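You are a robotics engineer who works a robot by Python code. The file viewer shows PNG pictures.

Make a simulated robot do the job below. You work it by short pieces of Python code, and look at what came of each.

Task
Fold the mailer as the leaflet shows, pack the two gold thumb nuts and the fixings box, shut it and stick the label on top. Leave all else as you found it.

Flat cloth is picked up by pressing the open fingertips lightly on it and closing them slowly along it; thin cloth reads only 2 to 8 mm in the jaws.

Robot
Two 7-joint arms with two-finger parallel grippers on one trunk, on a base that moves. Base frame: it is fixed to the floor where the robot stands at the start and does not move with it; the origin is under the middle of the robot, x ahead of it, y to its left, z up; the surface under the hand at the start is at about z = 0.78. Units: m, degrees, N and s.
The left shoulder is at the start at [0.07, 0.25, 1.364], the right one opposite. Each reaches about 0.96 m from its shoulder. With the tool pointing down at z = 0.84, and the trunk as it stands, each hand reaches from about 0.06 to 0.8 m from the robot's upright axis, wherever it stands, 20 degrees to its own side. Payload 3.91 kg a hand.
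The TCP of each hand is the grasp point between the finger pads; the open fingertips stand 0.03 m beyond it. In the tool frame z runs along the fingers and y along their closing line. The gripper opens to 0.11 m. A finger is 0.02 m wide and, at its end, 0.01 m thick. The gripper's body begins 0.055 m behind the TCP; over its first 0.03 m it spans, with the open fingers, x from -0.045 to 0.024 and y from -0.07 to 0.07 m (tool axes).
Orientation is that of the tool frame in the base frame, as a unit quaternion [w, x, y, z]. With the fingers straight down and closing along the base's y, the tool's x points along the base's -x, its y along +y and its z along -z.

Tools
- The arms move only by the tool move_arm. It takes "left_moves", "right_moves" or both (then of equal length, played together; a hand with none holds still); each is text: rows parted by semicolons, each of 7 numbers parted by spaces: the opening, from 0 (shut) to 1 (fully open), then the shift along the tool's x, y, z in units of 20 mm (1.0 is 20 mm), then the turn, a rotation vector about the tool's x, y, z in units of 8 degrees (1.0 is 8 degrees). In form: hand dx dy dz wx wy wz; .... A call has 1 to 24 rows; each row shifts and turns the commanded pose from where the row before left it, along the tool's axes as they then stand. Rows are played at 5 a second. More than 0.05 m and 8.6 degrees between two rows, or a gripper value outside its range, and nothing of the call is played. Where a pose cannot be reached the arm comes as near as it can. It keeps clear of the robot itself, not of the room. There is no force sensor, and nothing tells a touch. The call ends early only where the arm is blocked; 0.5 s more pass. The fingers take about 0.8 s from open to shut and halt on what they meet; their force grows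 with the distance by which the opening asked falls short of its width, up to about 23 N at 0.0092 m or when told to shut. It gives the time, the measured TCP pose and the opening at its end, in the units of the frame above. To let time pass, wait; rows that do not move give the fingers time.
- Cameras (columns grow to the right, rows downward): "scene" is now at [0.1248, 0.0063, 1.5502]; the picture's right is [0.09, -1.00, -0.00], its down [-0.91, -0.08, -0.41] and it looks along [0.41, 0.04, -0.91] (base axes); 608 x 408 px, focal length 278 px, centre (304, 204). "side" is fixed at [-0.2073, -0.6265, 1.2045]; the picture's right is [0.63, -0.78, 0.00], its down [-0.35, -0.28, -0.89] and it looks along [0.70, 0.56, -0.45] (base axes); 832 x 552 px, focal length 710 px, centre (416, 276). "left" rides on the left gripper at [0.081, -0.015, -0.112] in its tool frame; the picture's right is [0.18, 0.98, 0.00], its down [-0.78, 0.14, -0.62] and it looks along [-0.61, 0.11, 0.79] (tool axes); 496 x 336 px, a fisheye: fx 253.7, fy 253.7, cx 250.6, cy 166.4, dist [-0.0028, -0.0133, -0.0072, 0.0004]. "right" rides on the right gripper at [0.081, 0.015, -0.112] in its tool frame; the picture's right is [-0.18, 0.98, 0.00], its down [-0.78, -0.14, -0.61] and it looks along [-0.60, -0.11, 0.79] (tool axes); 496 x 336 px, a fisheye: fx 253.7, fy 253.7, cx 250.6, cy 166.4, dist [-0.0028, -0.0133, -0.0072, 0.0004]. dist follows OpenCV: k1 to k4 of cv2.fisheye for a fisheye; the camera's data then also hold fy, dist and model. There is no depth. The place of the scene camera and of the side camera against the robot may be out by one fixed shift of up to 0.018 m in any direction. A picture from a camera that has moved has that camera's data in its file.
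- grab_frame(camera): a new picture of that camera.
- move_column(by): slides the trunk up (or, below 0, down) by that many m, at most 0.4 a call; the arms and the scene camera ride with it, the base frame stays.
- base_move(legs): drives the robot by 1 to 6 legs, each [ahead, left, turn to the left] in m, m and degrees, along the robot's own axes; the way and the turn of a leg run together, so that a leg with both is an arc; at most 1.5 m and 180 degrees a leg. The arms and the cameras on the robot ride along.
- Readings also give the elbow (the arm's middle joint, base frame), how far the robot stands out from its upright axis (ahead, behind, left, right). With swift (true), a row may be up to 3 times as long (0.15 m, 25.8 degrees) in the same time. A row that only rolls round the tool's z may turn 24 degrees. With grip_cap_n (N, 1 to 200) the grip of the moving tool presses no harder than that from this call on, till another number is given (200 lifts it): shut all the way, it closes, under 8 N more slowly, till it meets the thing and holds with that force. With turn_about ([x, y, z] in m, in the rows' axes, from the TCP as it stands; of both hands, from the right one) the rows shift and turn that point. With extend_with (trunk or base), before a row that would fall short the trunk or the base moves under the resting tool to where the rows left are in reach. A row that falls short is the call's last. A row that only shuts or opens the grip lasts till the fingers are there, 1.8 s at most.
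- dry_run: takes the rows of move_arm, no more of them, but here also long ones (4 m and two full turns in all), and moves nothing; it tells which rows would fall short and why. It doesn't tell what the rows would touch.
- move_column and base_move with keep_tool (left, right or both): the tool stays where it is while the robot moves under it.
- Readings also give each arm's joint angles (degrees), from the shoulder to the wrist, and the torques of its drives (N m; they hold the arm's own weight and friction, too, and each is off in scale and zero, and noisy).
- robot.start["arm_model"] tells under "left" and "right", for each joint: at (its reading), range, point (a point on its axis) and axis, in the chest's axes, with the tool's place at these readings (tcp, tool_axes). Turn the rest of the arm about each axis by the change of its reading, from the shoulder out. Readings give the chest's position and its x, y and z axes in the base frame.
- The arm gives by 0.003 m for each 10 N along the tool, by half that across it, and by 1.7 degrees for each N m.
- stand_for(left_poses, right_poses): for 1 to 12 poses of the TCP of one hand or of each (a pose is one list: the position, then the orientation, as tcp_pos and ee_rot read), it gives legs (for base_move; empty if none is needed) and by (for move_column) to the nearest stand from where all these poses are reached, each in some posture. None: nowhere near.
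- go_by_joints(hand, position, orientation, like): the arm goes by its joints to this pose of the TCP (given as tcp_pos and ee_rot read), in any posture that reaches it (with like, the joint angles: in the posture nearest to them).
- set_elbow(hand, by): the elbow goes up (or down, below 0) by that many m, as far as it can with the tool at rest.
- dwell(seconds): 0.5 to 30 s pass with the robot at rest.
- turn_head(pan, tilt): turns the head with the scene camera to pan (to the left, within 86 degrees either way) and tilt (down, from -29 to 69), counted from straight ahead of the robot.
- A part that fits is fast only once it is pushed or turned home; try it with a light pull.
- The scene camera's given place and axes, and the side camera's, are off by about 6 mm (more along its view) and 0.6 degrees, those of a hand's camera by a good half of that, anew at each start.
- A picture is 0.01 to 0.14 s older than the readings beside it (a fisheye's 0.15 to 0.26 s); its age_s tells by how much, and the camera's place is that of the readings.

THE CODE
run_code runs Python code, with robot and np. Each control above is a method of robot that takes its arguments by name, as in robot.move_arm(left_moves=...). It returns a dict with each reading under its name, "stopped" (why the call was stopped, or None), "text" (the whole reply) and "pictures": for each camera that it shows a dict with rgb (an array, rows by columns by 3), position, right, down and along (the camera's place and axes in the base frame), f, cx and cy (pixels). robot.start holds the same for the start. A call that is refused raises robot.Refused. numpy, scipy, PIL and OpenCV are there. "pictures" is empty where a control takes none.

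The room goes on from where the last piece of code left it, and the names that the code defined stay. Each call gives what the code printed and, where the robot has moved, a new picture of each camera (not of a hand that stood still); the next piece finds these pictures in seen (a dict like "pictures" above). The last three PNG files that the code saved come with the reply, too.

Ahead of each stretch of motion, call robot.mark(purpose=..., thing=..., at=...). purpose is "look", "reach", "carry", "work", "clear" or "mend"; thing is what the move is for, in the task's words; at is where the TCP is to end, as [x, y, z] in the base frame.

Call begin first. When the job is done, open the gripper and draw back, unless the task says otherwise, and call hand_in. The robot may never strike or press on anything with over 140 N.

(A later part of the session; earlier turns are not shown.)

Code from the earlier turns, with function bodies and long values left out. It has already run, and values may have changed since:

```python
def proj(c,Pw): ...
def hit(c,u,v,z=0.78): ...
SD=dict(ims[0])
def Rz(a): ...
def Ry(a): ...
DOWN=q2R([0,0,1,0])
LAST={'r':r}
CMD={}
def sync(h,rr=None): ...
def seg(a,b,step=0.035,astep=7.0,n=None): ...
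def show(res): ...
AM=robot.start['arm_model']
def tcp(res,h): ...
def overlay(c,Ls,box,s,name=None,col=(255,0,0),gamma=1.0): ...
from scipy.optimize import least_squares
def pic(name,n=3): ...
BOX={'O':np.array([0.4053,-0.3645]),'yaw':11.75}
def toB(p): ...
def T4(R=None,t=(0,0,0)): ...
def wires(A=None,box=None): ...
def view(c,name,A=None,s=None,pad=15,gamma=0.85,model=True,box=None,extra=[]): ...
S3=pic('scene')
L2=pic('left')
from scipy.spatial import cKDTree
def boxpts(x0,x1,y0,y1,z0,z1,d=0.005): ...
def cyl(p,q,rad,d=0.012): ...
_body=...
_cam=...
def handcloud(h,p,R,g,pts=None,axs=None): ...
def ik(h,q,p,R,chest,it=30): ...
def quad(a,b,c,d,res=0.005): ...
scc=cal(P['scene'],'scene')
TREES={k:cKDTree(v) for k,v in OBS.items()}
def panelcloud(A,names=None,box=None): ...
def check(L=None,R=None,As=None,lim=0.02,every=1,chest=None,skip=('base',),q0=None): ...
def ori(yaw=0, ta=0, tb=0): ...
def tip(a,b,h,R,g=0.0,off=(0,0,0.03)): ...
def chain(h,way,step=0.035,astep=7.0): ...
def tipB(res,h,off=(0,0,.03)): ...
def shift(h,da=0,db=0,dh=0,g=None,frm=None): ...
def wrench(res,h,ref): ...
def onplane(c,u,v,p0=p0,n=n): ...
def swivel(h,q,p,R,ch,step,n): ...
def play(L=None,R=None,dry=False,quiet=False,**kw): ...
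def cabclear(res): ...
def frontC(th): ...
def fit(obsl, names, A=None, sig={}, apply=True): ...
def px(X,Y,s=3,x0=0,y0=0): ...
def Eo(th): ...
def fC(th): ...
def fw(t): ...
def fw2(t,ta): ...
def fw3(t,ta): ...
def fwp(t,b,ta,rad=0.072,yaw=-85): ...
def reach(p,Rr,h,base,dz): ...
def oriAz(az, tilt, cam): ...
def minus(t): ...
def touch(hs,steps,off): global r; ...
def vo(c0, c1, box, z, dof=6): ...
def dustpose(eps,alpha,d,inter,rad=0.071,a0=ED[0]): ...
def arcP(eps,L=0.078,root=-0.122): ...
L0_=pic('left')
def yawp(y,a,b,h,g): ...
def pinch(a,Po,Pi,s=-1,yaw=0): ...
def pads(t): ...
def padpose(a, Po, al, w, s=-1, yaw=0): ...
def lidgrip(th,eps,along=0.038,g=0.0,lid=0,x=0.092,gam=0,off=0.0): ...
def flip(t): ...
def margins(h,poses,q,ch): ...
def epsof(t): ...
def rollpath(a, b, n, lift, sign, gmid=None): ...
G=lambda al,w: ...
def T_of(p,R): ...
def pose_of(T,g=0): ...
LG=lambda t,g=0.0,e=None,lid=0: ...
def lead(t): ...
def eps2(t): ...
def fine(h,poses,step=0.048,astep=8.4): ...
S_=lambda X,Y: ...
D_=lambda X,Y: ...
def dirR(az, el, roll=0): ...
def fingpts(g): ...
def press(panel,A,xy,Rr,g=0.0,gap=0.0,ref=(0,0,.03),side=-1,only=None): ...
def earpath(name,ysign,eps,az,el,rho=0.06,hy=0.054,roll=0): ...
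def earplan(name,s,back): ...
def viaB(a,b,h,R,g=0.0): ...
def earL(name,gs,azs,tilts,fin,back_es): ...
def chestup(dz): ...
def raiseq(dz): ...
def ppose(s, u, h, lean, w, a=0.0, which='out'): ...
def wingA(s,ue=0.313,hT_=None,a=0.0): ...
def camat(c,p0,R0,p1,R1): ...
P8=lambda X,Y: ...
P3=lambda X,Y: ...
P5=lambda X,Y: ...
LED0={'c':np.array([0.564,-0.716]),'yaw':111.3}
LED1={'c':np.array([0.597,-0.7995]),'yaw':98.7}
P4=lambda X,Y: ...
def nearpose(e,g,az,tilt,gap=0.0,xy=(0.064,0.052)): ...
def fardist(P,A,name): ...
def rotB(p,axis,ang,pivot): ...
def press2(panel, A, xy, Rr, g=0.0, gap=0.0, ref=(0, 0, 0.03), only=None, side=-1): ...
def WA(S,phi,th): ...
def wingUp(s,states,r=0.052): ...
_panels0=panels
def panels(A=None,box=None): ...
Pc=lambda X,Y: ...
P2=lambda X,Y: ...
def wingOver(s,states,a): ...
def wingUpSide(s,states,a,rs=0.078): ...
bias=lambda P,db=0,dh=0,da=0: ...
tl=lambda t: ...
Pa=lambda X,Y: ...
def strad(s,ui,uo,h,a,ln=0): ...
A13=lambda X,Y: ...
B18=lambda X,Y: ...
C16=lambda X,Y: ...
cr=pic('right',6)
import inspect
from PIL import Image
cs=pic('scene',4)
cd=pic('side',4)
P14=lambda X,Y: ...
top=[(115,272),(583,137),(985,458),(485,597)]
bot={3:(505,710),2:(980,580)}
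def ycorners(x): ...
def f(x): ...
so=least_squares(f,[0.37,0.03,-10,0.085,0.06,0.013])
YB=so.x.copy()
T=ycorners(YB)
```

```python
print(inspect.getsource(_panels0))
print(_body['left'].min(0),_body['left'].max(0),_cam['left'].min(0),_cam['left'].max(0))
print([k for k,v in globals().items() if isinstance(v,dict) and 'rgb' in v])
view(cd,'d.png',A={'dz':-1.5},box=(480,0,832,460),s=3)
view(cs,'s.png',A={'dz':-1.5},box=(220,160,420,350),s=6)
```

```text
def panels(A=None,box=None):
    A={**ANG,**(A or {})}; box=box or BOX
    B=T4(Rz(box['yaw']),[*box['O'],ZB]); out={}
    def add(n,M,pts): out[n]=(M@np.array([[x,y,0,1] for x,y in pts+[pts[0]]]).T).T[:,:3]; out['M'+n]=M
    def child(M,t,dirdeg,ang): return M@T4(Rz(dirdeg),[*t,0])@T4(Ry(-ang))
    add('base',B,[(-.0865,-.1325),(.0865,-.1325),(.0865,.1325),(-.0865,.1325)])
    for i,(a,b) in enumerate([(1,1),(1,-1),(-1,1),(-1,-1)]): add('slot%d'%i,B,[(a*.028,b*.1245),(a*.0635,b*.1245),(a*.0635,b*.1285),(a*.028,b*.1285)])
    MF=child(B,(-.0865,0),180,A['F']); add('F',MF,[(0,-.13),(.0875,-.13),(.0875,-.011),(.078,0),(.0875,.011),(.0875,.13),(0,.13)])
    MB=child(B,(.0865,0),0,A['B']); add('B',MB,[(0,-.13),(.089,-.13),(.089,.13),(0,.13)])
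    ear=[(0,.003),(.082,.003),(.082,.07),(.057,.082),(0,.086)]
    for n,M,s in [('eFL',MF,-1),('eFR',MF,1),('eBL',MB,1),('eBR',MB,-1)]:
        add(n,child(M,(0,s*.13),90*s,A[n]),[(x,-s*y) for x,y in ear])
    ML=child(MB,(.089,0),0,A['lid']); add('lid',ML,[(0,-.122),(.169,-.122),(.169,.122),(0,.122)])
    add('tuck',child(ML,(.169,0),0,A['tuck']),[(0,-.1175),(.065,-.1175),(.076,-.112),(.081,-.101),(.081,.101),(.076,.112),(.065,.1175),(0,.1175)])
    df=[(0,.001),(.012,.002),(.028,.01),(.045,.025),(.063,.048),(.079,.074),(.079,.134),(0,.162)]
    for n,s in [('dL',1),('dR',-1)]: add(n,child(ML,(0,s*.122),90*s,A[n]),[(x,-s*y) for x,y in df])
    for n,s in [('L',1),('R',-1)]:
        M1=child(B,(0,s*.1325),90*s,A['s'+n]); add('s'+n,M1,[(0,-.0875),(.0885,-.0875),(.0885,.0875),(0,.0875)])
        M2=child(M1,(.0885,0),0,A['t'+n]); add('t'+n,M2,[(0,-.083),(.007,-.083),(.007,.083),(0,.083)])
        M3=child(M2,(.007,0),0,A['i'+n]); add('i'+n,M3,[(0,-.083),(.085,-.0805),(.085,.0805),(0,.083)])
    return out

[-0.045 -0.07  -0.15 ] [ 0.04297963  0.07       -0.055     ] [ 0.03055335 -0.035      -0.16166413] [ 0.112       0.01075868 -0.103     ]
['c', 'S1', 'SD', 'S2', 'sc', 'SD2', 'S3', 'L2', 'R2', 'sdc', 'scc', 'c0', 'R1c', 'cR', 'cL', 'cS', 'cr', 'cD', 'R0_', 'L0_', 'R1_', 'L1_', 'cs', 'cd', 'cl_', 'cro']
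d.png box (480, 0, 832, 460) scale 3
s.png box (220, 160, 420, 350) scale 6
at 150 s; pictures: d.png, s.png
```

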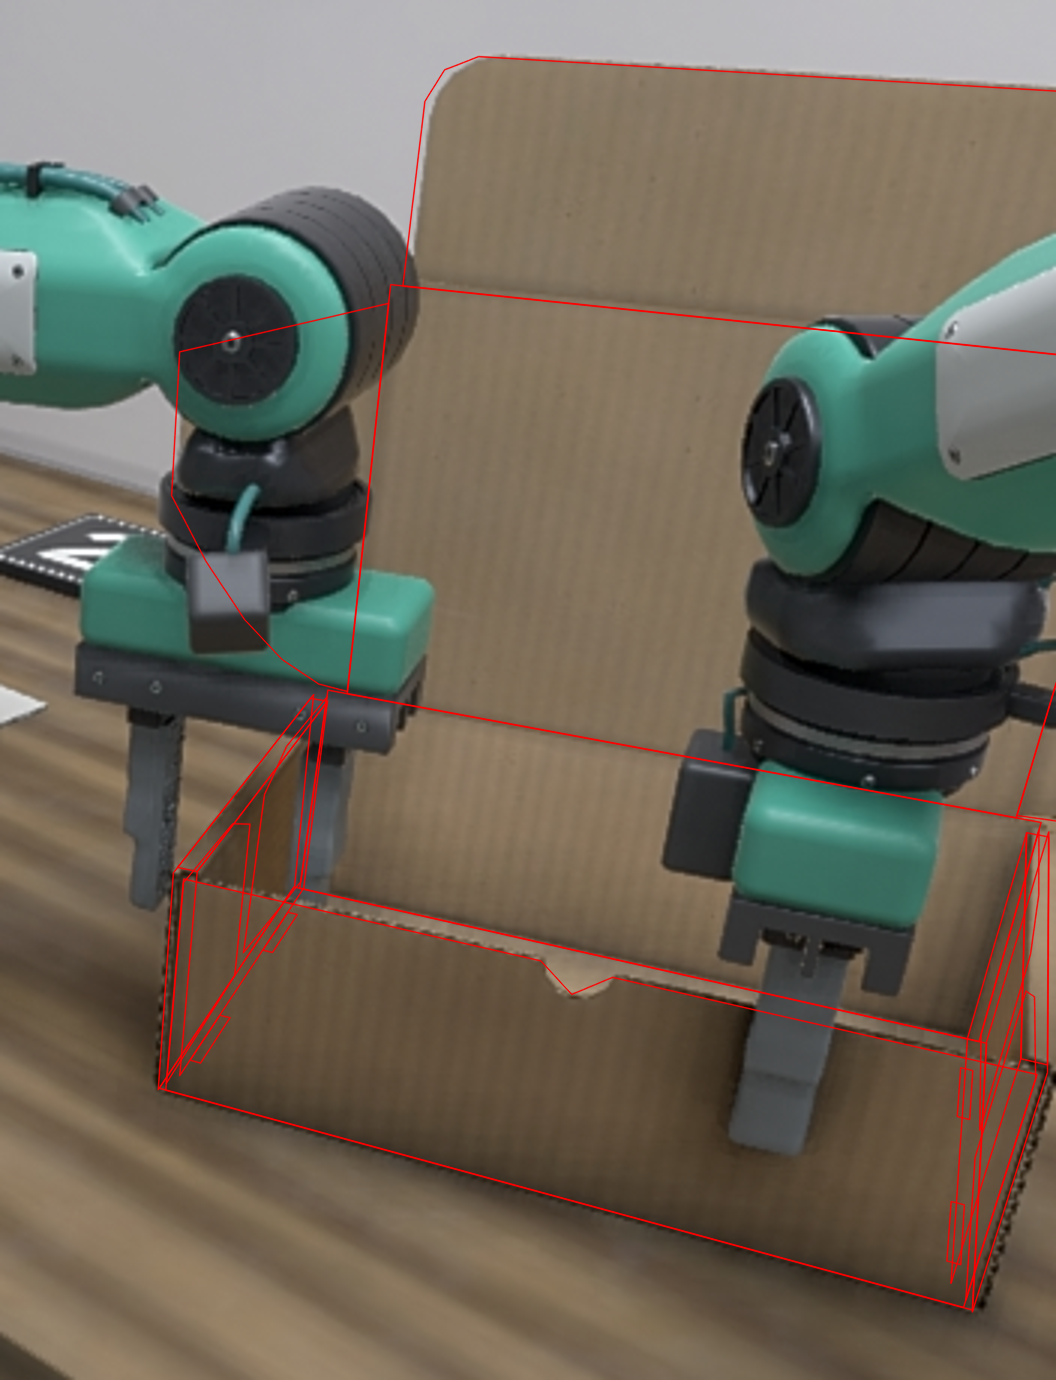

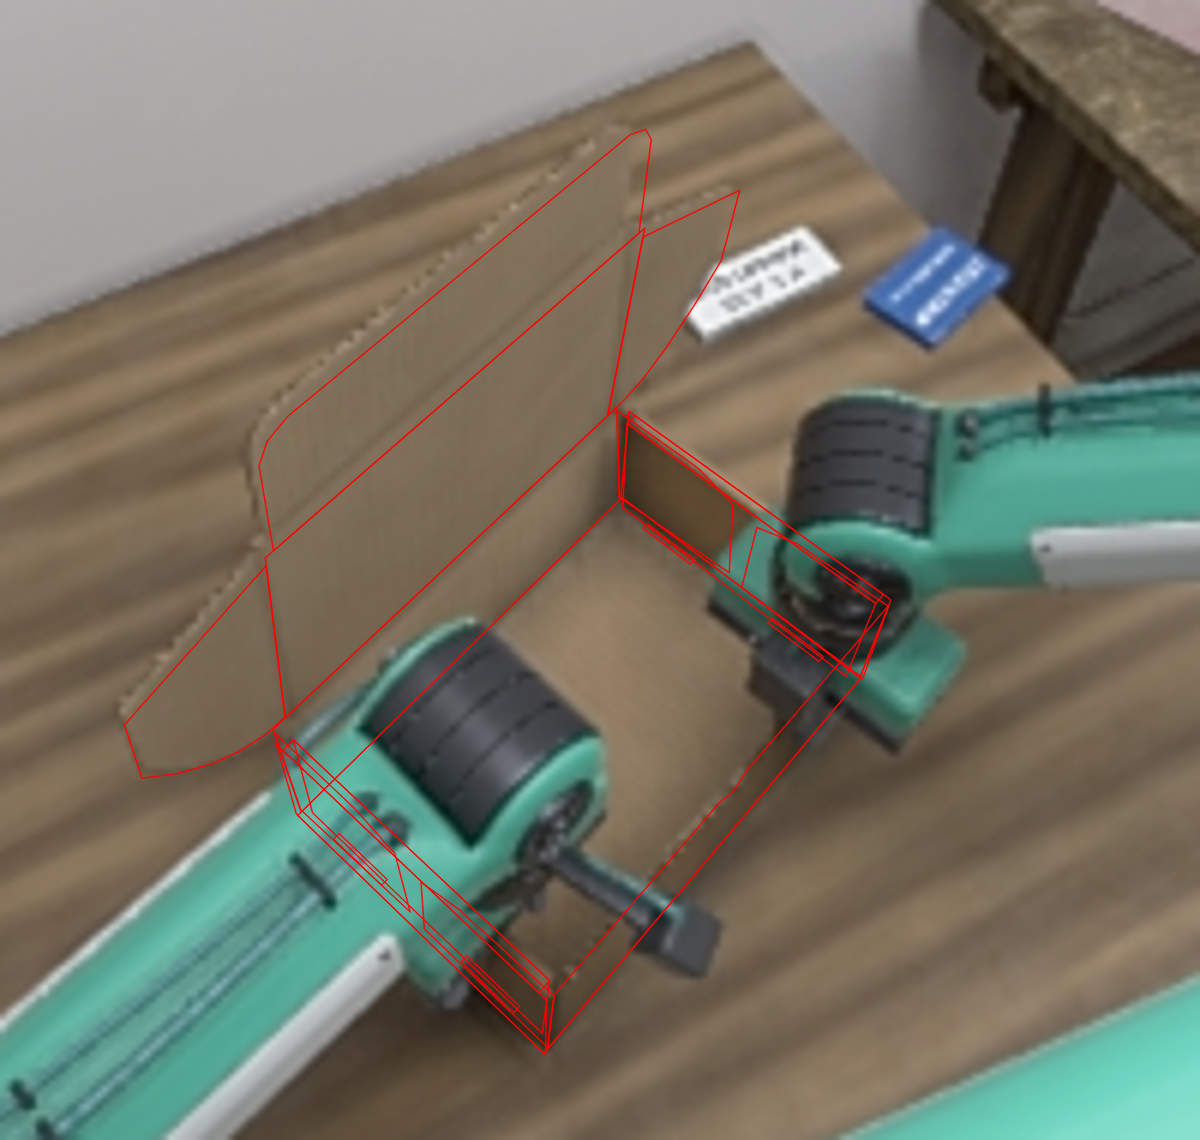

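```python
def wt(x,y,z,R,g,off=(0,0,.03)): return [np.array([x,y,z],float)-R.apply(off),R,g]
def up(p,dz,g=None): return [p[0]+[0,0,dz],p[1],p[2] if g is None else g]
print(LED0,LED1)
RY=Rz(YB[2]+90)*DOWN   # tool x toward azimuth 252.7
print(RY.apply([1,0,0]),RY.apply([0,1,0]))
YG=wt(YB[0],YB[1],0.783,RY,0.73)
RLED=oriAz(-92.8,18,'in'); print(RLED.apply([1,0,0]),RLED.apply([0,0,1]))
LG=wt(0.597,-0.7995,0.7855,RLED,0.78)
DZ=-0.09
L=[CMD['left'],CMD['left']]+chain('left',[shift('left',dh=0.065),[up(YG,0.17)[0]*0.3+shift('left',dh=0.11)[0]*0.7,seg(CMD['left'],YG,n=10)[2][1],0.5],up(YG,0.17)],step=0.04,astep=8)
r0=shift('right',g=0.25)
R=[r0,r0]+chain(r0,[shift('right',dh=0.07,g=0.3),tip(-0.06,-0.2,0.16,ori(90,0,-8),0.55),up(LG,0.17)],step=0.04,astep=8)
print(len(L),len(R))
q=check(L,R,As={'dz':-1.5})
play(L,R,dry=True)
L2=[up(YG,0.17+DZ*0+d) for d in (0,)]
ch2=chestup(DZ)
q2=check([up(YG,d) for d in (0.08,0.05,0.02,0)],[up(LG,d) for d in (0.08,0.05,0.02,0)],chest=ch2,q0=q,lim=0.05)
```

```text
{'c': array([ 0.564, -0.716]), 'yaw': 111.3} {'c': array([ 0.597 , -0.7995]), 'yaw': 98.7}
[-0.29675052 -0.95495504  0.        ] [-0.95495504  0.29675052  0.        ]
[ 0.1439632  -0.94009739  0.30901699] [ 0.04677648 -0.30545616 -0.95105652]
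14 14
left q [ -14.   38.  -34.  139.   21. -103.  138.] elbow [0.208 0.373 1.109]
right q [ 59.  49. -76.  61.  58. -69. -95.] elbow [ 0.238 -0.695  1.285]
left fing - eFL 17mm@0; left fing - sL 13mm@2; left fing - tL 13mm@2; right fing - F 12mm@0; left arm - wall 13mm@13
every row is in reach
left q [-16.  37. -36. 127.  17. -91. 135.] elbow [0.193 0.371 1.018]
right q [ 54.  42. -77.  49.  57. -61. -98.] elbow [ 0.261 -0.665  1.158]
left arm - wall 13mm@1; left fing - yellow 1mm@3; left fing - leaflet 44mm@3
at 150 s; pictures: scene, side
```

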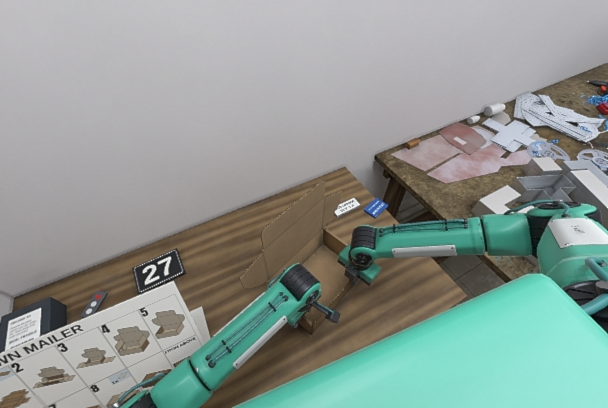

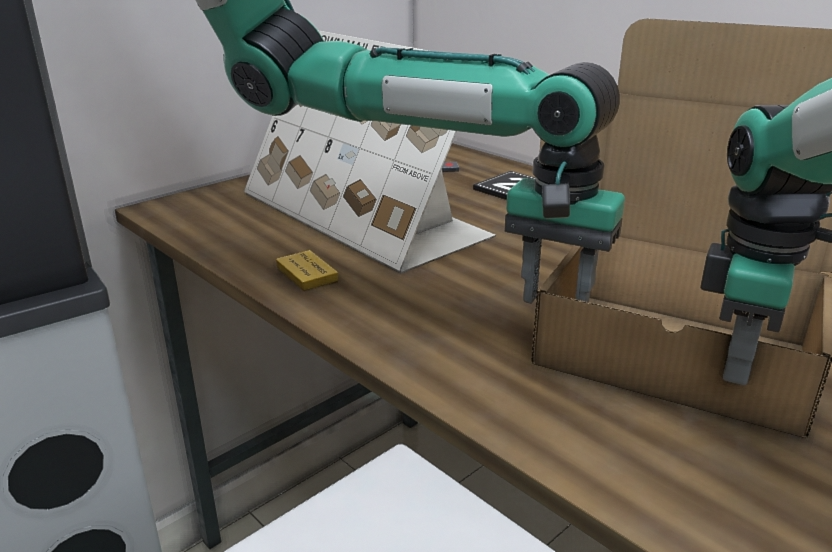

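```python
print(np.array(AM['left']['range']))
for lean in (12,18,25):
    RY=Rz(YB[2]+90)*Ry(-lean)*DOWN
    YG=wt(YB[0],YB[1],0.7855,RY,0.73)
    H=[YG[0]-RY.apply([0,0,0.06])+[0,0,0.11],RY,0.73]
    L=[CMD['left'],CMD['left']]+chain('left',[shift('left',dh=0.065),[H[0]*0.3+shift('left',dh=0.11)[0]*0.7,seg(CMD['left'],YG,n=10)[2][1],0.5],H],step=0.04,astep=8)
    print(lean,RY.apply([0,0,1]).round(2))
    q=check(L,R,As={'dz':-1.5},lim=0.06,skip=tuple(k for k in panels() if k[0]!='M'))
    q2=check(seg(up(H,DZ),YG,n=4),[up(LG,d) for d in (0.08,0.05,0.02,0)],chest=ch2,q0=q,lim=0.07)
```

```text
[[ -66.  170.]
 [ -23.  147.]
 [-147.  147.]
 [   2.  144.]
 [-164.  164.]
 [-115.  115.]
 [-172.  172.]]
12 [ 0.06  0.2  -0.98]
left q [   7.   40.  -61.  136.   21. -113.  158.] elbow [0.318 0.354 1.114]
right q [ 59.  49. -76.  61.  58. -69. -95.] elbow [ 0.238 -0.695  1.285]
left arm - wall 25mm@12
left q [  4.  42. -63. 126.  17. -99. 156.] elbow [0.304 0.367 1.029]
right q [ 54.  42. -77.  49.  57. -61. -98.] elbow [ 0.261 -0.665  1.158]
left fing - leaflet 44mm@3; left fing - yellow 1mm@3; left arm - wall 15mm@3; left body - leaflet 65mm@3; left body - yellow 67mm@3; right arm - dR 67mm@3
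18 [ 0.09  0.3  -0.95]
left q [  23.   40.  -80.  134.   27. -115.  172.] elbow [0.396 0.327 1.133]
right q [ 59.  49. -76.  61.  58. -69. -95.] elbow [ 0.238 -0.695  1.285]
left arm - wall 52mm@12
left q [  21.   42.  -83.  124.   22. -102.  169.] elbow [0.381 0.345 1.047]
right q [ 54.  42. -77.  49.  57. -61. -98.] elbow [ 0.261 -0.665  1.158]
left fing - leaflet 44mm@3; left fing - yellow 1mm@3; left arm - wall 37mm@3; left body - leaflet 64mm@3; left body - yellow 62mm@3; right arm - dR 67mm@3
25 [ 0.13  0.4  -0.91]
left q [  26.   38.  -84.  130.   27. -115.  172.] elbow [0.408 0.315 1.133]
right q [ 59.  49. -76.  61.  58. -69. -95.] elbow [ 0.238 -0.695  1.285]
left IKFAIL -27mm@13
left q [  22.   38.  -86.  121.   21. -110.  171.] elbow [0.389 0.32  1.034]
right q [ 54.  42. -77.  49.  57. -61. -98.] elbow [ 0.261 -0.665  1.158]
left IKFAIL -16mm@0; left fing - leaflet 44mm@3; left fing - yellow 1mm@3; left arm - wall 59mm@3; left body - leaflet 62mm@3; left body - yellow 55mm@3; right arm - dR 67mm@3
at 150 s; pictures: none, as the robot has not moved
```

```python
DZ=-0.10
ch2=chestup(DZ); qq=raiseq(DZ); print({h:v.round(0) for h,v in qq.items()})
q=check(None,R,As={'dz':-1.5},lim=0.03)
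q0={'left':qq['left'],'right':q['right']}
q2=check(None,[up(LG,d) for d in (0.08,0.05,0.02,0)],chest=ch2,q0=q0,lim=0.05,skip=tuple(k for k in panels() if k[0]!='M' and k not in ('dR','lid','tuck')))
N1=np.array([0.66,-0.59])
for az in (40,55,70,85):
  for lean in (18,25,32):
    Rn=oriAz(az,lean,'out')
    G=wt(*N1,0.787,Rn,0.5)
    print('az',az,'lean',lean,end=' ')
    P=seg(up(LG,0.05),[G[0]-Rn.apply([0,0,0.08]),Rn,0.5],n=10)
    qa=q2['right']
    for p in P: qa=ik('right',qa,p[0],p[1],ch2)[0]
    qa,e,pts,axs=ik('right',qa,G[0],G[1],ch2)
    cl=handcloud('right',*G,pts,axs); pc=panelcloud({'dz':-1.5},['dR','lid','tuck','B','sR']); t=cKDTree(np.concatenate(list(pc.values())))
    print(qa.round(0),round(e,4),{k:round(t.query(v)[0].min()*1e3) for k,v in cl.items()})
```

```text
{'left': array([  26.,   -2.,  -66.,   94.,   24., -106.,   97.]), 'right': array([ 43.,  60., -79., 114.,  56., -72., -59.])}
left q [ 23.  -1. -68.  82.  21. -92.  94.] elbow [0.36  0.06  1.062]
right q [ 59.  49. -76.  61.  58. -69. -95.] elbow [ 0.238 -0.695  1.285]
left fing - eFL 17mm@0; left fing - sL 13mm@0; left fing - tL 13mm@0; left fing - iL 20mm@0; right fing - F 12mm@0
left q [  26.   -2.  -66.   94.   24. -106.   97.] elbow [0.378 0.053 0.971]
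right q [ 55.  43. -77.  51.  57. -62. -97.] elbow [ 0.258 -0.669  1.153]
clear
az 40 lean 18 [ 48.  37. -62.  58.  78. -62. -55.] 0.0002 {'fing': 28, 'body': 1, 'cam': 50, 'arm': 2}
az 40 lean 25 [ 46.  38. -60.  57.  84. -59. -62.] 0.0002 {'fing': 33, 'body': 1, 'cam': 67, 'arm': 3}
az 40 lean 32 [ 44.  39. -57.  56.  92. -56. -69.] 0.0002 {'fing': 40, 'body': 0, 'cam': 86, 'arm': 10}
az 55 lean 18 [ 50.  35. -63.  52.  81. -66. -74.] 0.0002 {'fing': 34, 'body': 0, 'cam': 64, 'arm': 1}
az 55 lean 25 [ 49.  35. -60.  50.  88. -66. -81.] 0.0 {'fing': 42, 'body': 1, 'cam': 81, 'arm': 3}
az 55 lean 32 [ 48.  35. -57.  46.  95. -66. -88.] 0.0 {'fing': 49, 'body': 11, 'cam': 99, 'arm': 22}
az 70 lean 18 [ 53.  32. -65.  46.  84. -71. -91.] 0.0 {'fing': 43, 'body': 2, 'cam': 78, 'arm': 4}
az 70 lean 25 [ 52.  31. -62.  40.  90. -73. -99.] 0.0 {'fing': 52, 'body': 7, 'cam': 95, 'arm': 19}
az 70 lean 32 [  53.   29.  -59.   32.   96.  -76. -107.] 0.0 {'fing': 53, 'body': 23, 'cam': 113, 'arm': 36}
az 85 lean 18 [  55.   29.  -66.   39.   84.  -75. -108.] 0.0 {'fing': 53, 'body': 2, 'cam': 92, 'arm': 3}
az 85 lean 25 [  56.   25.  -64.   29.   90.  -79. -117.] 0.0 {'fing': 60, 'body': 19, 'cam': 109, 'arm': 12}
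az 85 lean 32 [  61.   15.  -61.    3.   93.  -84. -133.] 0.0031 {'fing': 60, 'body': 35, 'cam': 126, 'arm': 11}
at 150 s; pictures: none, as the robot has not moved
```

```python
BOX_A=dict(O=np.array(BOX['O']).copy(),yaw=BOX['yaw'])
r0=shift('right',g=0.25)
R=[r0,r0]+chain(r0,[shift('right',dh=0.07,g=0.3),tip(-0.05,-0.2,0.16,ori(90,0,-8),0.55),up(LG,0.17)],step=0.04,astep=8)
l1=shift('left',db=0.005,g=0.065)
L=[shift('left',db=0.003,g=0.3),shift('left',db=0.005,g=0.18),l1,l1,l1]+seg(l1,shift('left',db=0.085,g=0.065),n=6)
print(len(L),len(R))
q=check(L,R,As={'dz':-1.5},lim=0.03,skip=('base','sL','tL','iL','eFL','eBL','F'))
DZ=-0.09; ch2=chestup(DZ)
ql=q['left']
for d in np.linspace(0,DZ,6): ql,e,pts,axs=ik('left',ql,L[-1][0],L[-1][1],chestup(d))
print(ql.round(0),e,pts[3].round(3))
cl=handcloud('left',*L[-1],pts,axs); print({k:round(TREES['leaflet'].query(v)[0].min(),3) for k,v in cl.items()})
play(L,R,dry=True)
```

```text
11 14
left q [ 18.  10. -68.  96.  21. -93.  95.] elbow [0.35  0.144 1.052]
right q [ 59.  49. -76.  61.  58. -69. -95.] elbow [ 0.238 -0.695  1.285]
clear
[  21.    9.  -66.  107.   24. -106.   98.] 7.547625101673749e-07 [0.366 0.136 0.968]
{'fing': np.float64(0.159), 'body': np.float64(0.114), 'cam': np.float64(0.237), 'arm': np.float64(0.095)}
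every row is in reach
at 150 s; pictures: scene, side
```

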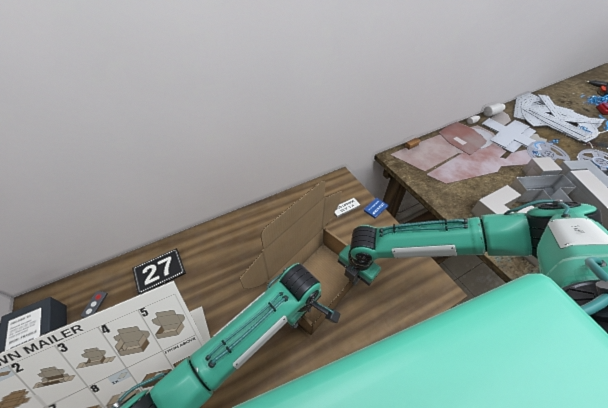

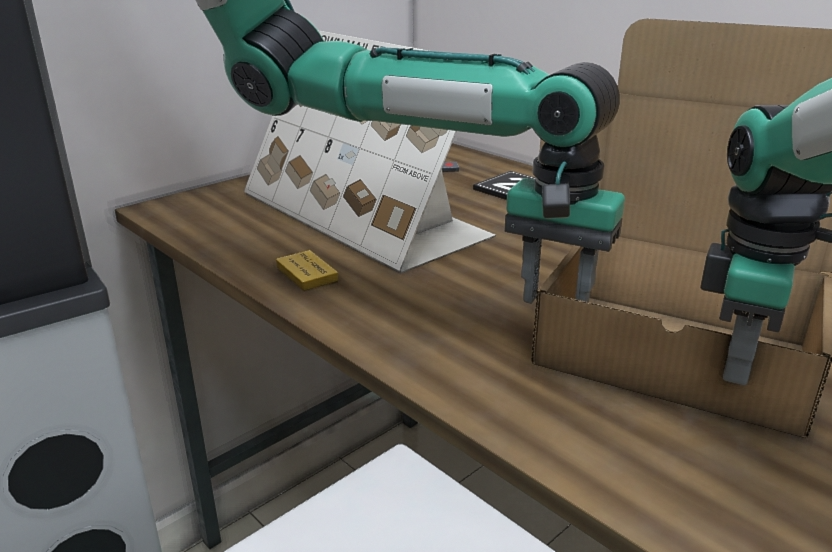

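```python
robot.mark(purpose='mend',thing='LED STRIP box that was pushed out of place',at=[float(v) for v in LG[0]])
res=play(L,R)
if not res['stopped']:
    BOX['O']=np.array(BOX['O'])+Rz(BOX['yaw']).apply([0,0.08,0])[:2]
    r=robot.move_column(by=-0.09,keep_tool='left'); LAST['r']=r; print(r['stopped'])
    sync('right',r); show(r)
    pl,Rl=tcp(r,'left'); print('left off',(pl-CMD['left'][0]).round(4))
cR=pic('right',3); cd=pic('side',3); cs=pic('scene',3)
def rect(c,yaw,L_,W_,z): return np.array([np.r_[c,z]+Rz(yaw).apply([sx*L_/2,sy*W_/2,0]) for sx,sy in ((1,1),(1,-1),(-1,-1),(-1,1),(1,1))])
overlay(cR,[rect(LED1['c'],LED1['yaw'],.086,.056,0.791),rect(LED0['c'],LED0['yaw'],.086,.056,0.78)],(0,0,496,336),3,'r.png')
view(cd,'d.png',A={'dz':-1.5},box=(400,0,832,460),s=2)
```

```text
t 153.3 chest z 1.4215
left [ 0.3961 -0.223   0.8637] err mm [-3.2  0.1  0.1] deg [-0.2 -0.1 -0. ] w 0.0097 q [18.0, 10.1, -68.8, 96.7, 20.2, -93.6, 95.3] elb [0.3484, 0.1508, 1.0484] tq [10.48, -5.57, 3.71, 7.78, 0.1, -0.1, 0.04]
right [ 0.5972 -0.7952  0.9843] err mm [ 1.6 -4.9  0.3] deg [ 0.2 -0.2  0.1] w 0.0858 q [59.5, 49.7, -76.9, 61.7, 58.7, -68.6, -95.2] elb [0.2384, -0.6954, 1.2874] tq [23.08, 9.08, 11.12, 0.85, 0.14, -0.07, -0.04]
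None
t 155.2 chest z 1.3371
left [ 0.3964 -0.2231  0.8642] err mm [-2.9 -0.   0.6] deg [ 0.  -0.1 -0. ] w 0.0097 q [21.0, 9.5, -66.6, 107.9, 23.7, -106.3, 98.2] elb [0.3677, 0.1412, 0.97] tq [11.2, -5.5, 3.41, 7.35, -0.05, 0.05, -0.05]
right [ 0.5967 -0.7943  0.8927] err mm [0. 0. 0.] deg [0. 0. 0.] w 0.0858 q [59.2, 49.5, -76.9, 61.5, 58.5, -68.2, -95.1] elb [0.2392, -0.6947, 1.2025] tq [23.15, 8.31, 10.96, 1.72, 0.16, -0.02, -0.11]
left off [-0.0029 -0.      0.0006]
d.png box (400, 0, 832, 460) scale 2
at 155 s; pictures: scene, right, left, side, r.png, d.png
```

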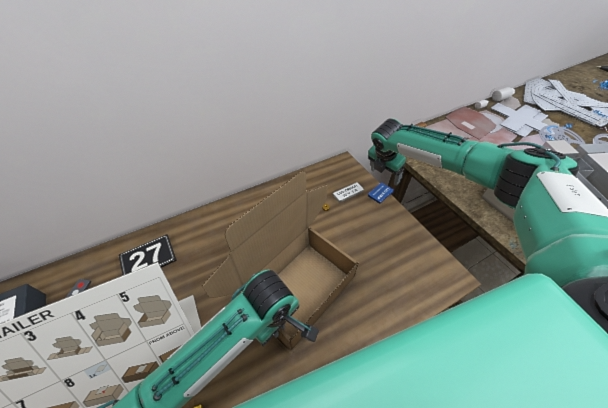

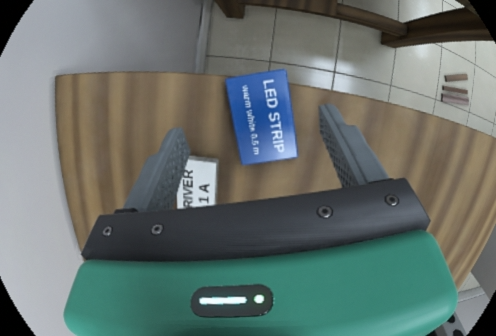

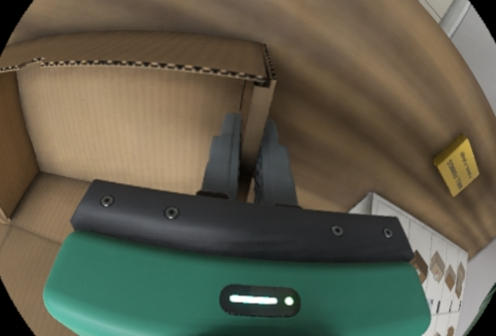

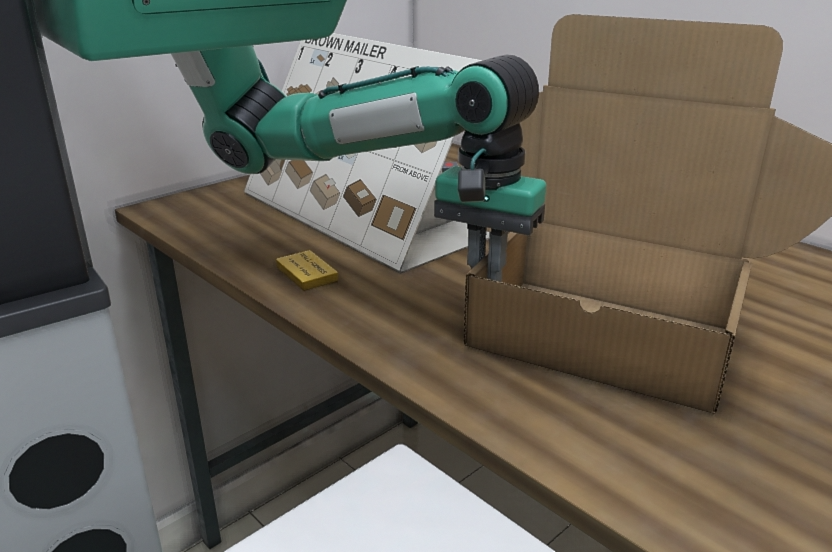

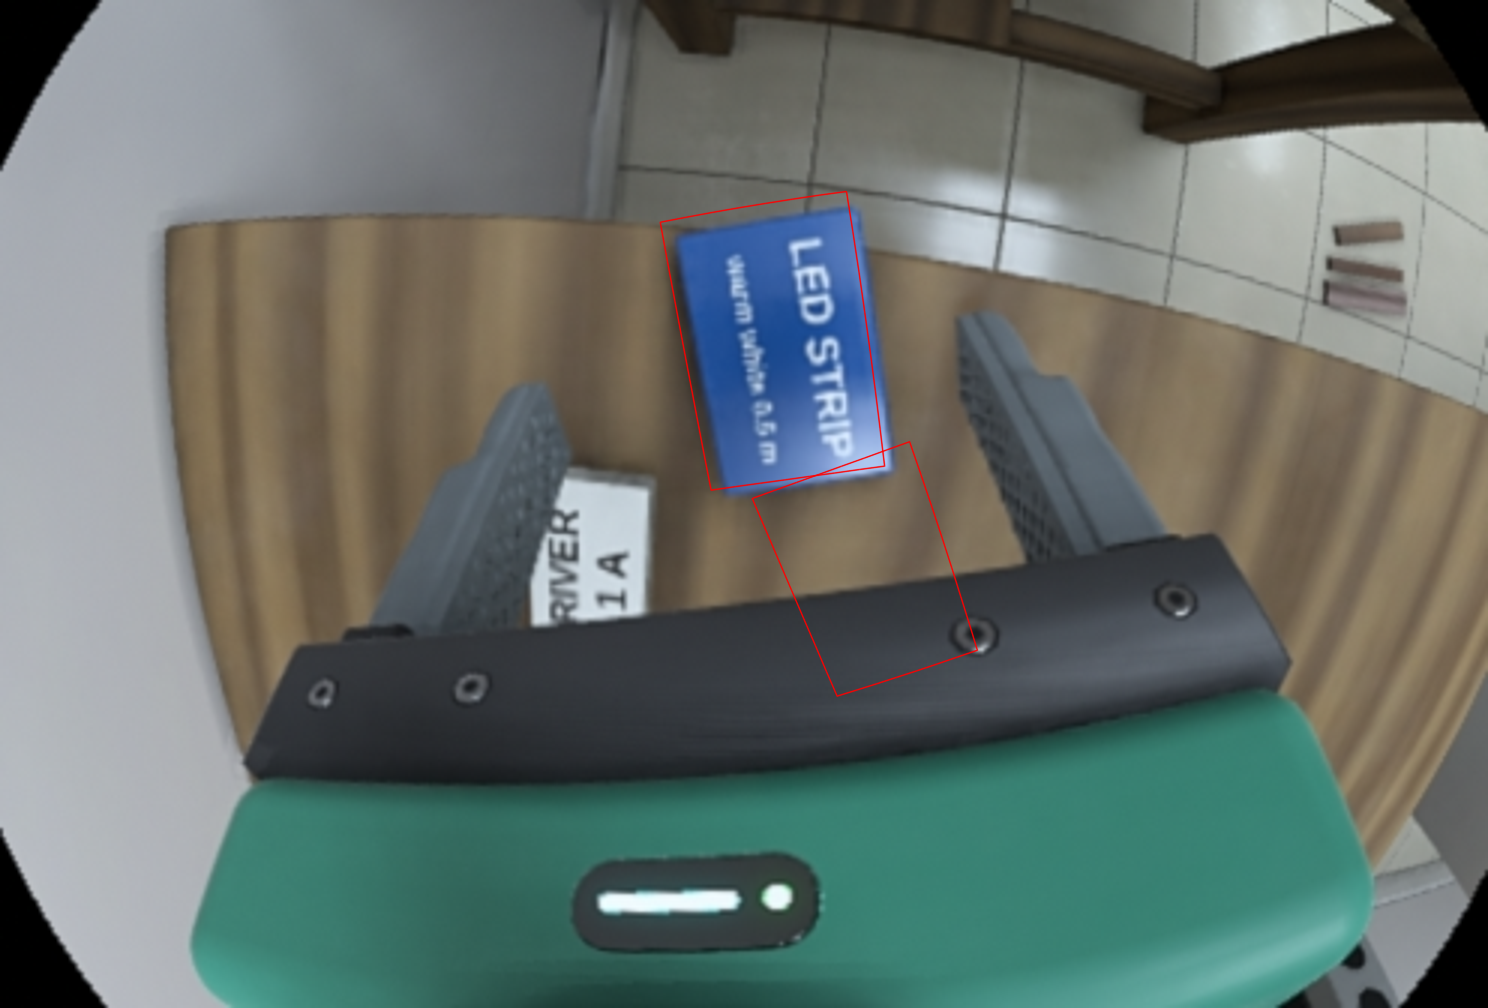

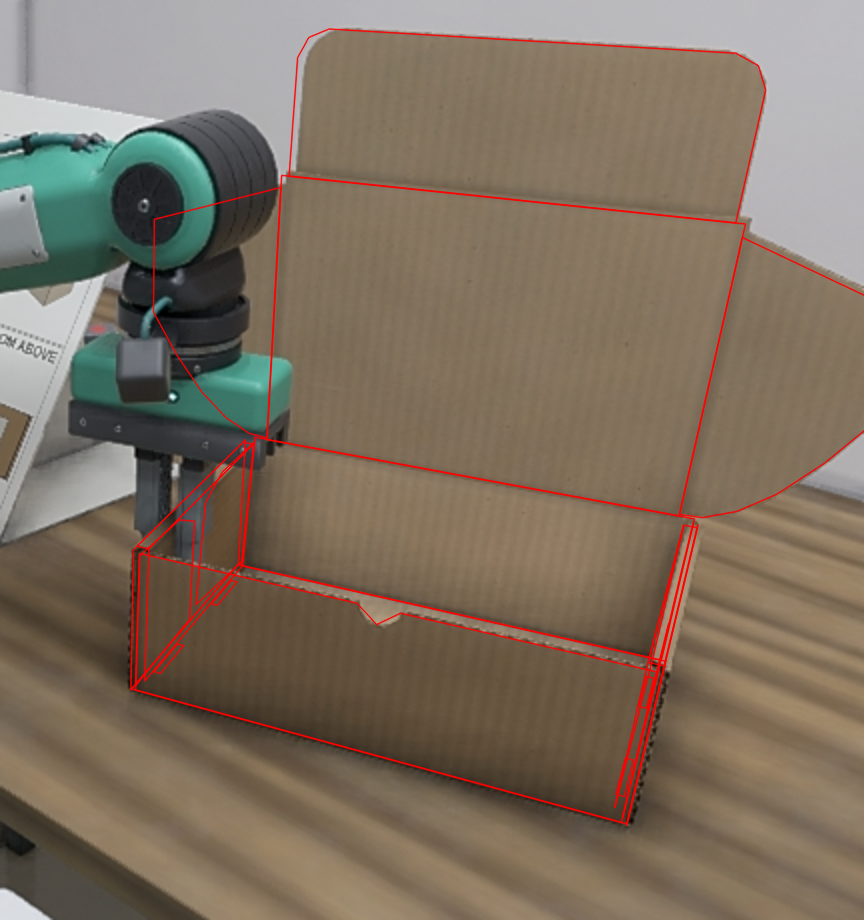

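```python
C=np.array([hit(cR,*P3(*p),z=0.7905) for p in [(678,238),(857,207),(893,470),(724,493)]]); print(C.round(4))
cL1=C.mean(0); d=(C[3]+C[2]-C[0]-C[1])/2; print(cL1.round(4),np.degrees(np.arctan2(d[1],d[0])),np.linalg.norm(d),np.linalg.norm((C[1]+C[2]-C[0]-C[3])/2))
print('driver corner',hit(cR,*P3(650,483),z=0.79).round(4),hit(cR,*P3(645,612),z=0.79).round(4))
overlay(cs,[rect(cL1[:2],98.7,.084,.054,0.791),rect(LED0['c'],LED0['yaw'],.086,.056,0.791)],(300,160,420,240),10,'s.png')
print(hit(cs,326,208,0.79))
```

```text
[[ 0.6259 -0.8326  0.7905]
 [ 0.5725 -0.8415  0.7905]
 [ 0.5598 -0.7596  0.7905]
 [ 0.6139 -0.7514  0.7905]]
[ 0.593  -0.7963  0.7905] 98.60337623021624 0.08241467141968953 0.054380483208341636
driver corner [ 0.6381 -0.7545  0.79  ] [ 0.6432 -0.7067  0.79  ]
[ 0.65724124 -0.58595774  0.79      ]
at 155 s; pictures: s.png
```

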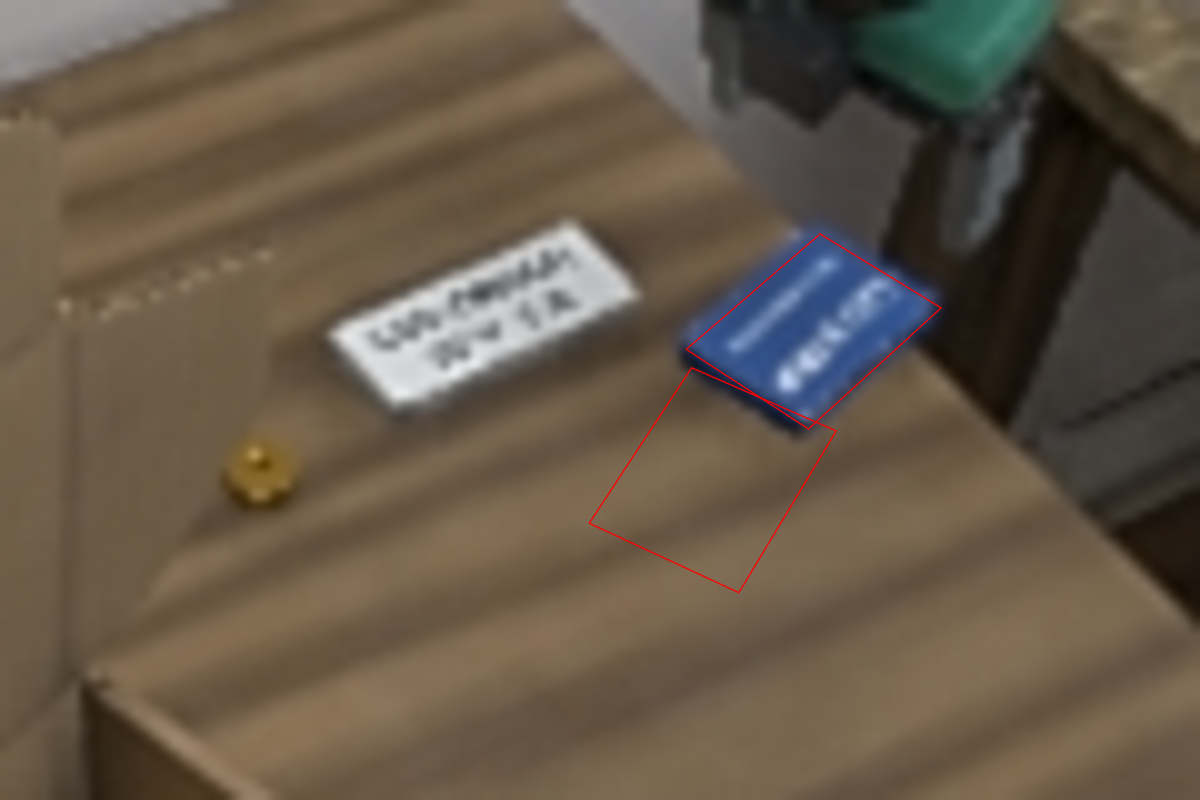

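```python
LG=wt(0.593,-0.796,0.7858,RLED,0.70)
robot.mark(purpose='mend',thing='LED STRIP box that was pushed out of place',at=[float(v) for v in LG[0]])
gl=0.047/0.11
R=chain('right',[up(LG,0.03),LG],step=0.025)+[up(LG,0,gl)]
res=play(None,R)
print(res['right_grip_width'])
if not res['stopped'] and 0.049<res['right_grip_width']<0.058:
    R0_=Rz(12.6)*RLED
    LP=wt(0.562,-0.714,0.7864,R0_,gl)
    robot.mark(purpose='mend',thing='LED STRIP box back to its place',at=[float(v) for v in LP[0]])
    a=CMD['right']; mid=seg(a,LP,n=6)
    R=[up(a,0.012),up(mid[0],0.024),up(mid[2],0.028),up(mid[4],0.022),up(LP,0.010),up(LP,0.003),LP,up(LP,0,0.66)]
    res=play(None,R)
    N1=np.array([0.657,-0.586]); RN=ori(90)
    NH=wt(*N1,0.787+0.06,RN,0.52)
    R=chain('right',[up(LP,0.04,0.66),[up(LP,0.07)[0]*0.6+NH[0]*0.4,seg(LP,NH,n=5)[1][1],0.6],NH],step=0.035)
    q=check(None,R,As={'dz':-1.5},lim=0.04,skip=('base','sL','tL','iL','eFL','eBL','F'))
```

```text
t 157.3 chest z 1.3371
left [ 0.3963 -0.2232  0.8637] err mm [-3.  -0.1  0.1] deg [-0.1 -0.1 -0. ] w 0.0097 q [20.9, 9.5, -66.6, 107.8, 23.7, -106.2, 98.2] elb [0.3677, 0.1412, 0.97] tq [11.24, -5.27, 3.88, 7.65, 0.04, -0.06, 0.02]
right [ 0.5908 -0.7878  0.8146] err mm [-0.8 -1.   0.3] deg [-0.3 -0.1  0. ] w 0.0543 q [53.9, 43.9, -77.1, 52.3, 56.6, -60.8, -95.7] elb [0.2535, -0.6707, 1.16] tq [23.45, 10.66, 10.65, 0.23, 0.05, -0.2, -0.23]
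0.0543
t 159.2 chest z 1.3362
left [ 0.3964 -0.2232  0.8636] err mm [-2.9 -0.1  0. ] deg [-0.1 -0.1 -0. ] w 0.0097 q [21.0, 9.5, -66.6, 107.9, 23.7, -106.3, 98.2] elb [0.3659, 0.141, 0.97] tq [11.28, -5.35, 3.71, 7.44, 0.08, -0.03, -0.01]
right [ 0.5586 -0.7048  0.8155] err mm [-0.   0.6  0.6] deg [-0.3  0.1 -0.1] w 0.0724 q [51.3, 50.7, -80.8, 74.5, 50.6, -61.9, -90.2] elb [0.2084, -0.6931, 1.1711] tq [20.49, 10.48, 11.65, 1.32, 0.02, -0.2, -0.16]
left q [  21.   10.  -66.  107.   24. -106.   98.] elbow [0.368 0.136 0.969]
right q [ 59.  36. -74.  63.  69. -76. -90.] elbow [ 0.304 -0.64   1.165]
right arm - dR 37mm@5; right body - dR 32mm@6
at 159 s; pictures: scene, right, side
```

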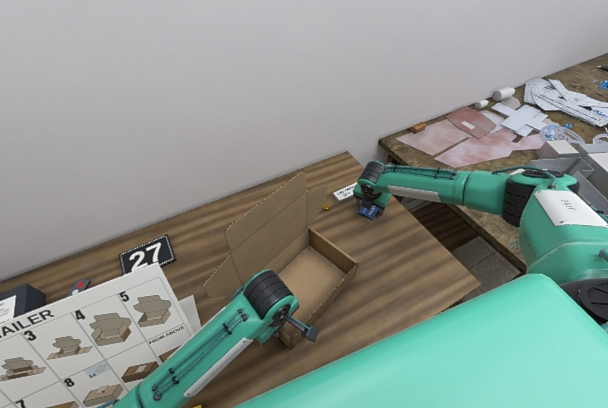

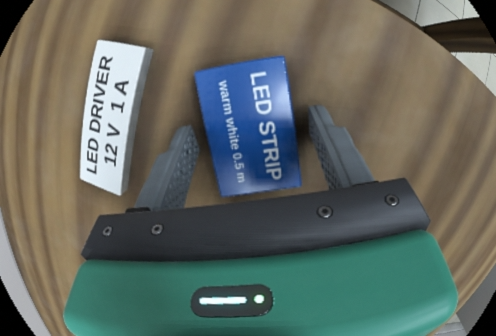

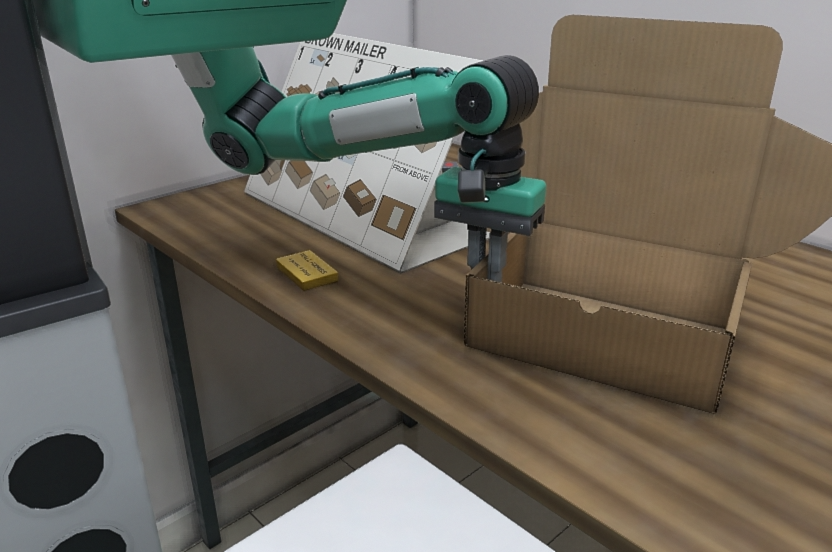

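```python
robot.mark(purpose='reach',thing='gold thumb nut',at=[float(v) for v in wt(*N1,0.787,RN,0.5)[0]])
res=play(None,R)
cR=pic('right',3); cs=pic('scene',3)
def circ(c,r,z): t=np.linspace(0,2*np.pi,25); return np.c_[c[0]+r*np.cos(t),c[1]+r*np.sin(t),np.full(25,z)]
u=proj(cR,[*N1,0.79]).astype(int); print(u)
overlay(cR,[circ(N1,0.015,0.795)],(u[0]-60,u[1]-50,u[0]+60,u[1]+50),10,'r.png')
overlay(cs,[rect(LED0['c'],LED0['yaw'],.086,.056,0.791)],(300,160,420,240),8,'s.png')
```

```text
t 161.1 chest z 1.3346
left [ 0.3964 -0.2231  0.8636] err mm [-2.9 -0.   0. ] deg [-0.1 -0.1 -0.1] w 0.0097 q [21.0, 9.4, -66.7, 107.9, 23.7, -106.4, 98.3] elb [0.367, 0.1394, 0.9653] tq [11.1, -5.8, 3.83, 7.6, 0.01, -0.12, 0.01]
right [ 0.6567 -0.586   0.8799] err mm [-0.3  0.   2.9] deg [-0.1 -0.1 -0.3] w 0.0575 q [58.6, 36.9, -74.3, 65.2, 68.6, -75.9, -88.7] elb [0.3004, -0.6452, 1.1676] tq [25.01, 5.85, 13.37, 2.31, 0.34, -0.01, -0.11]
[252  92]
at 161 s; pictures: scene, right, side, r.png, s.png
```

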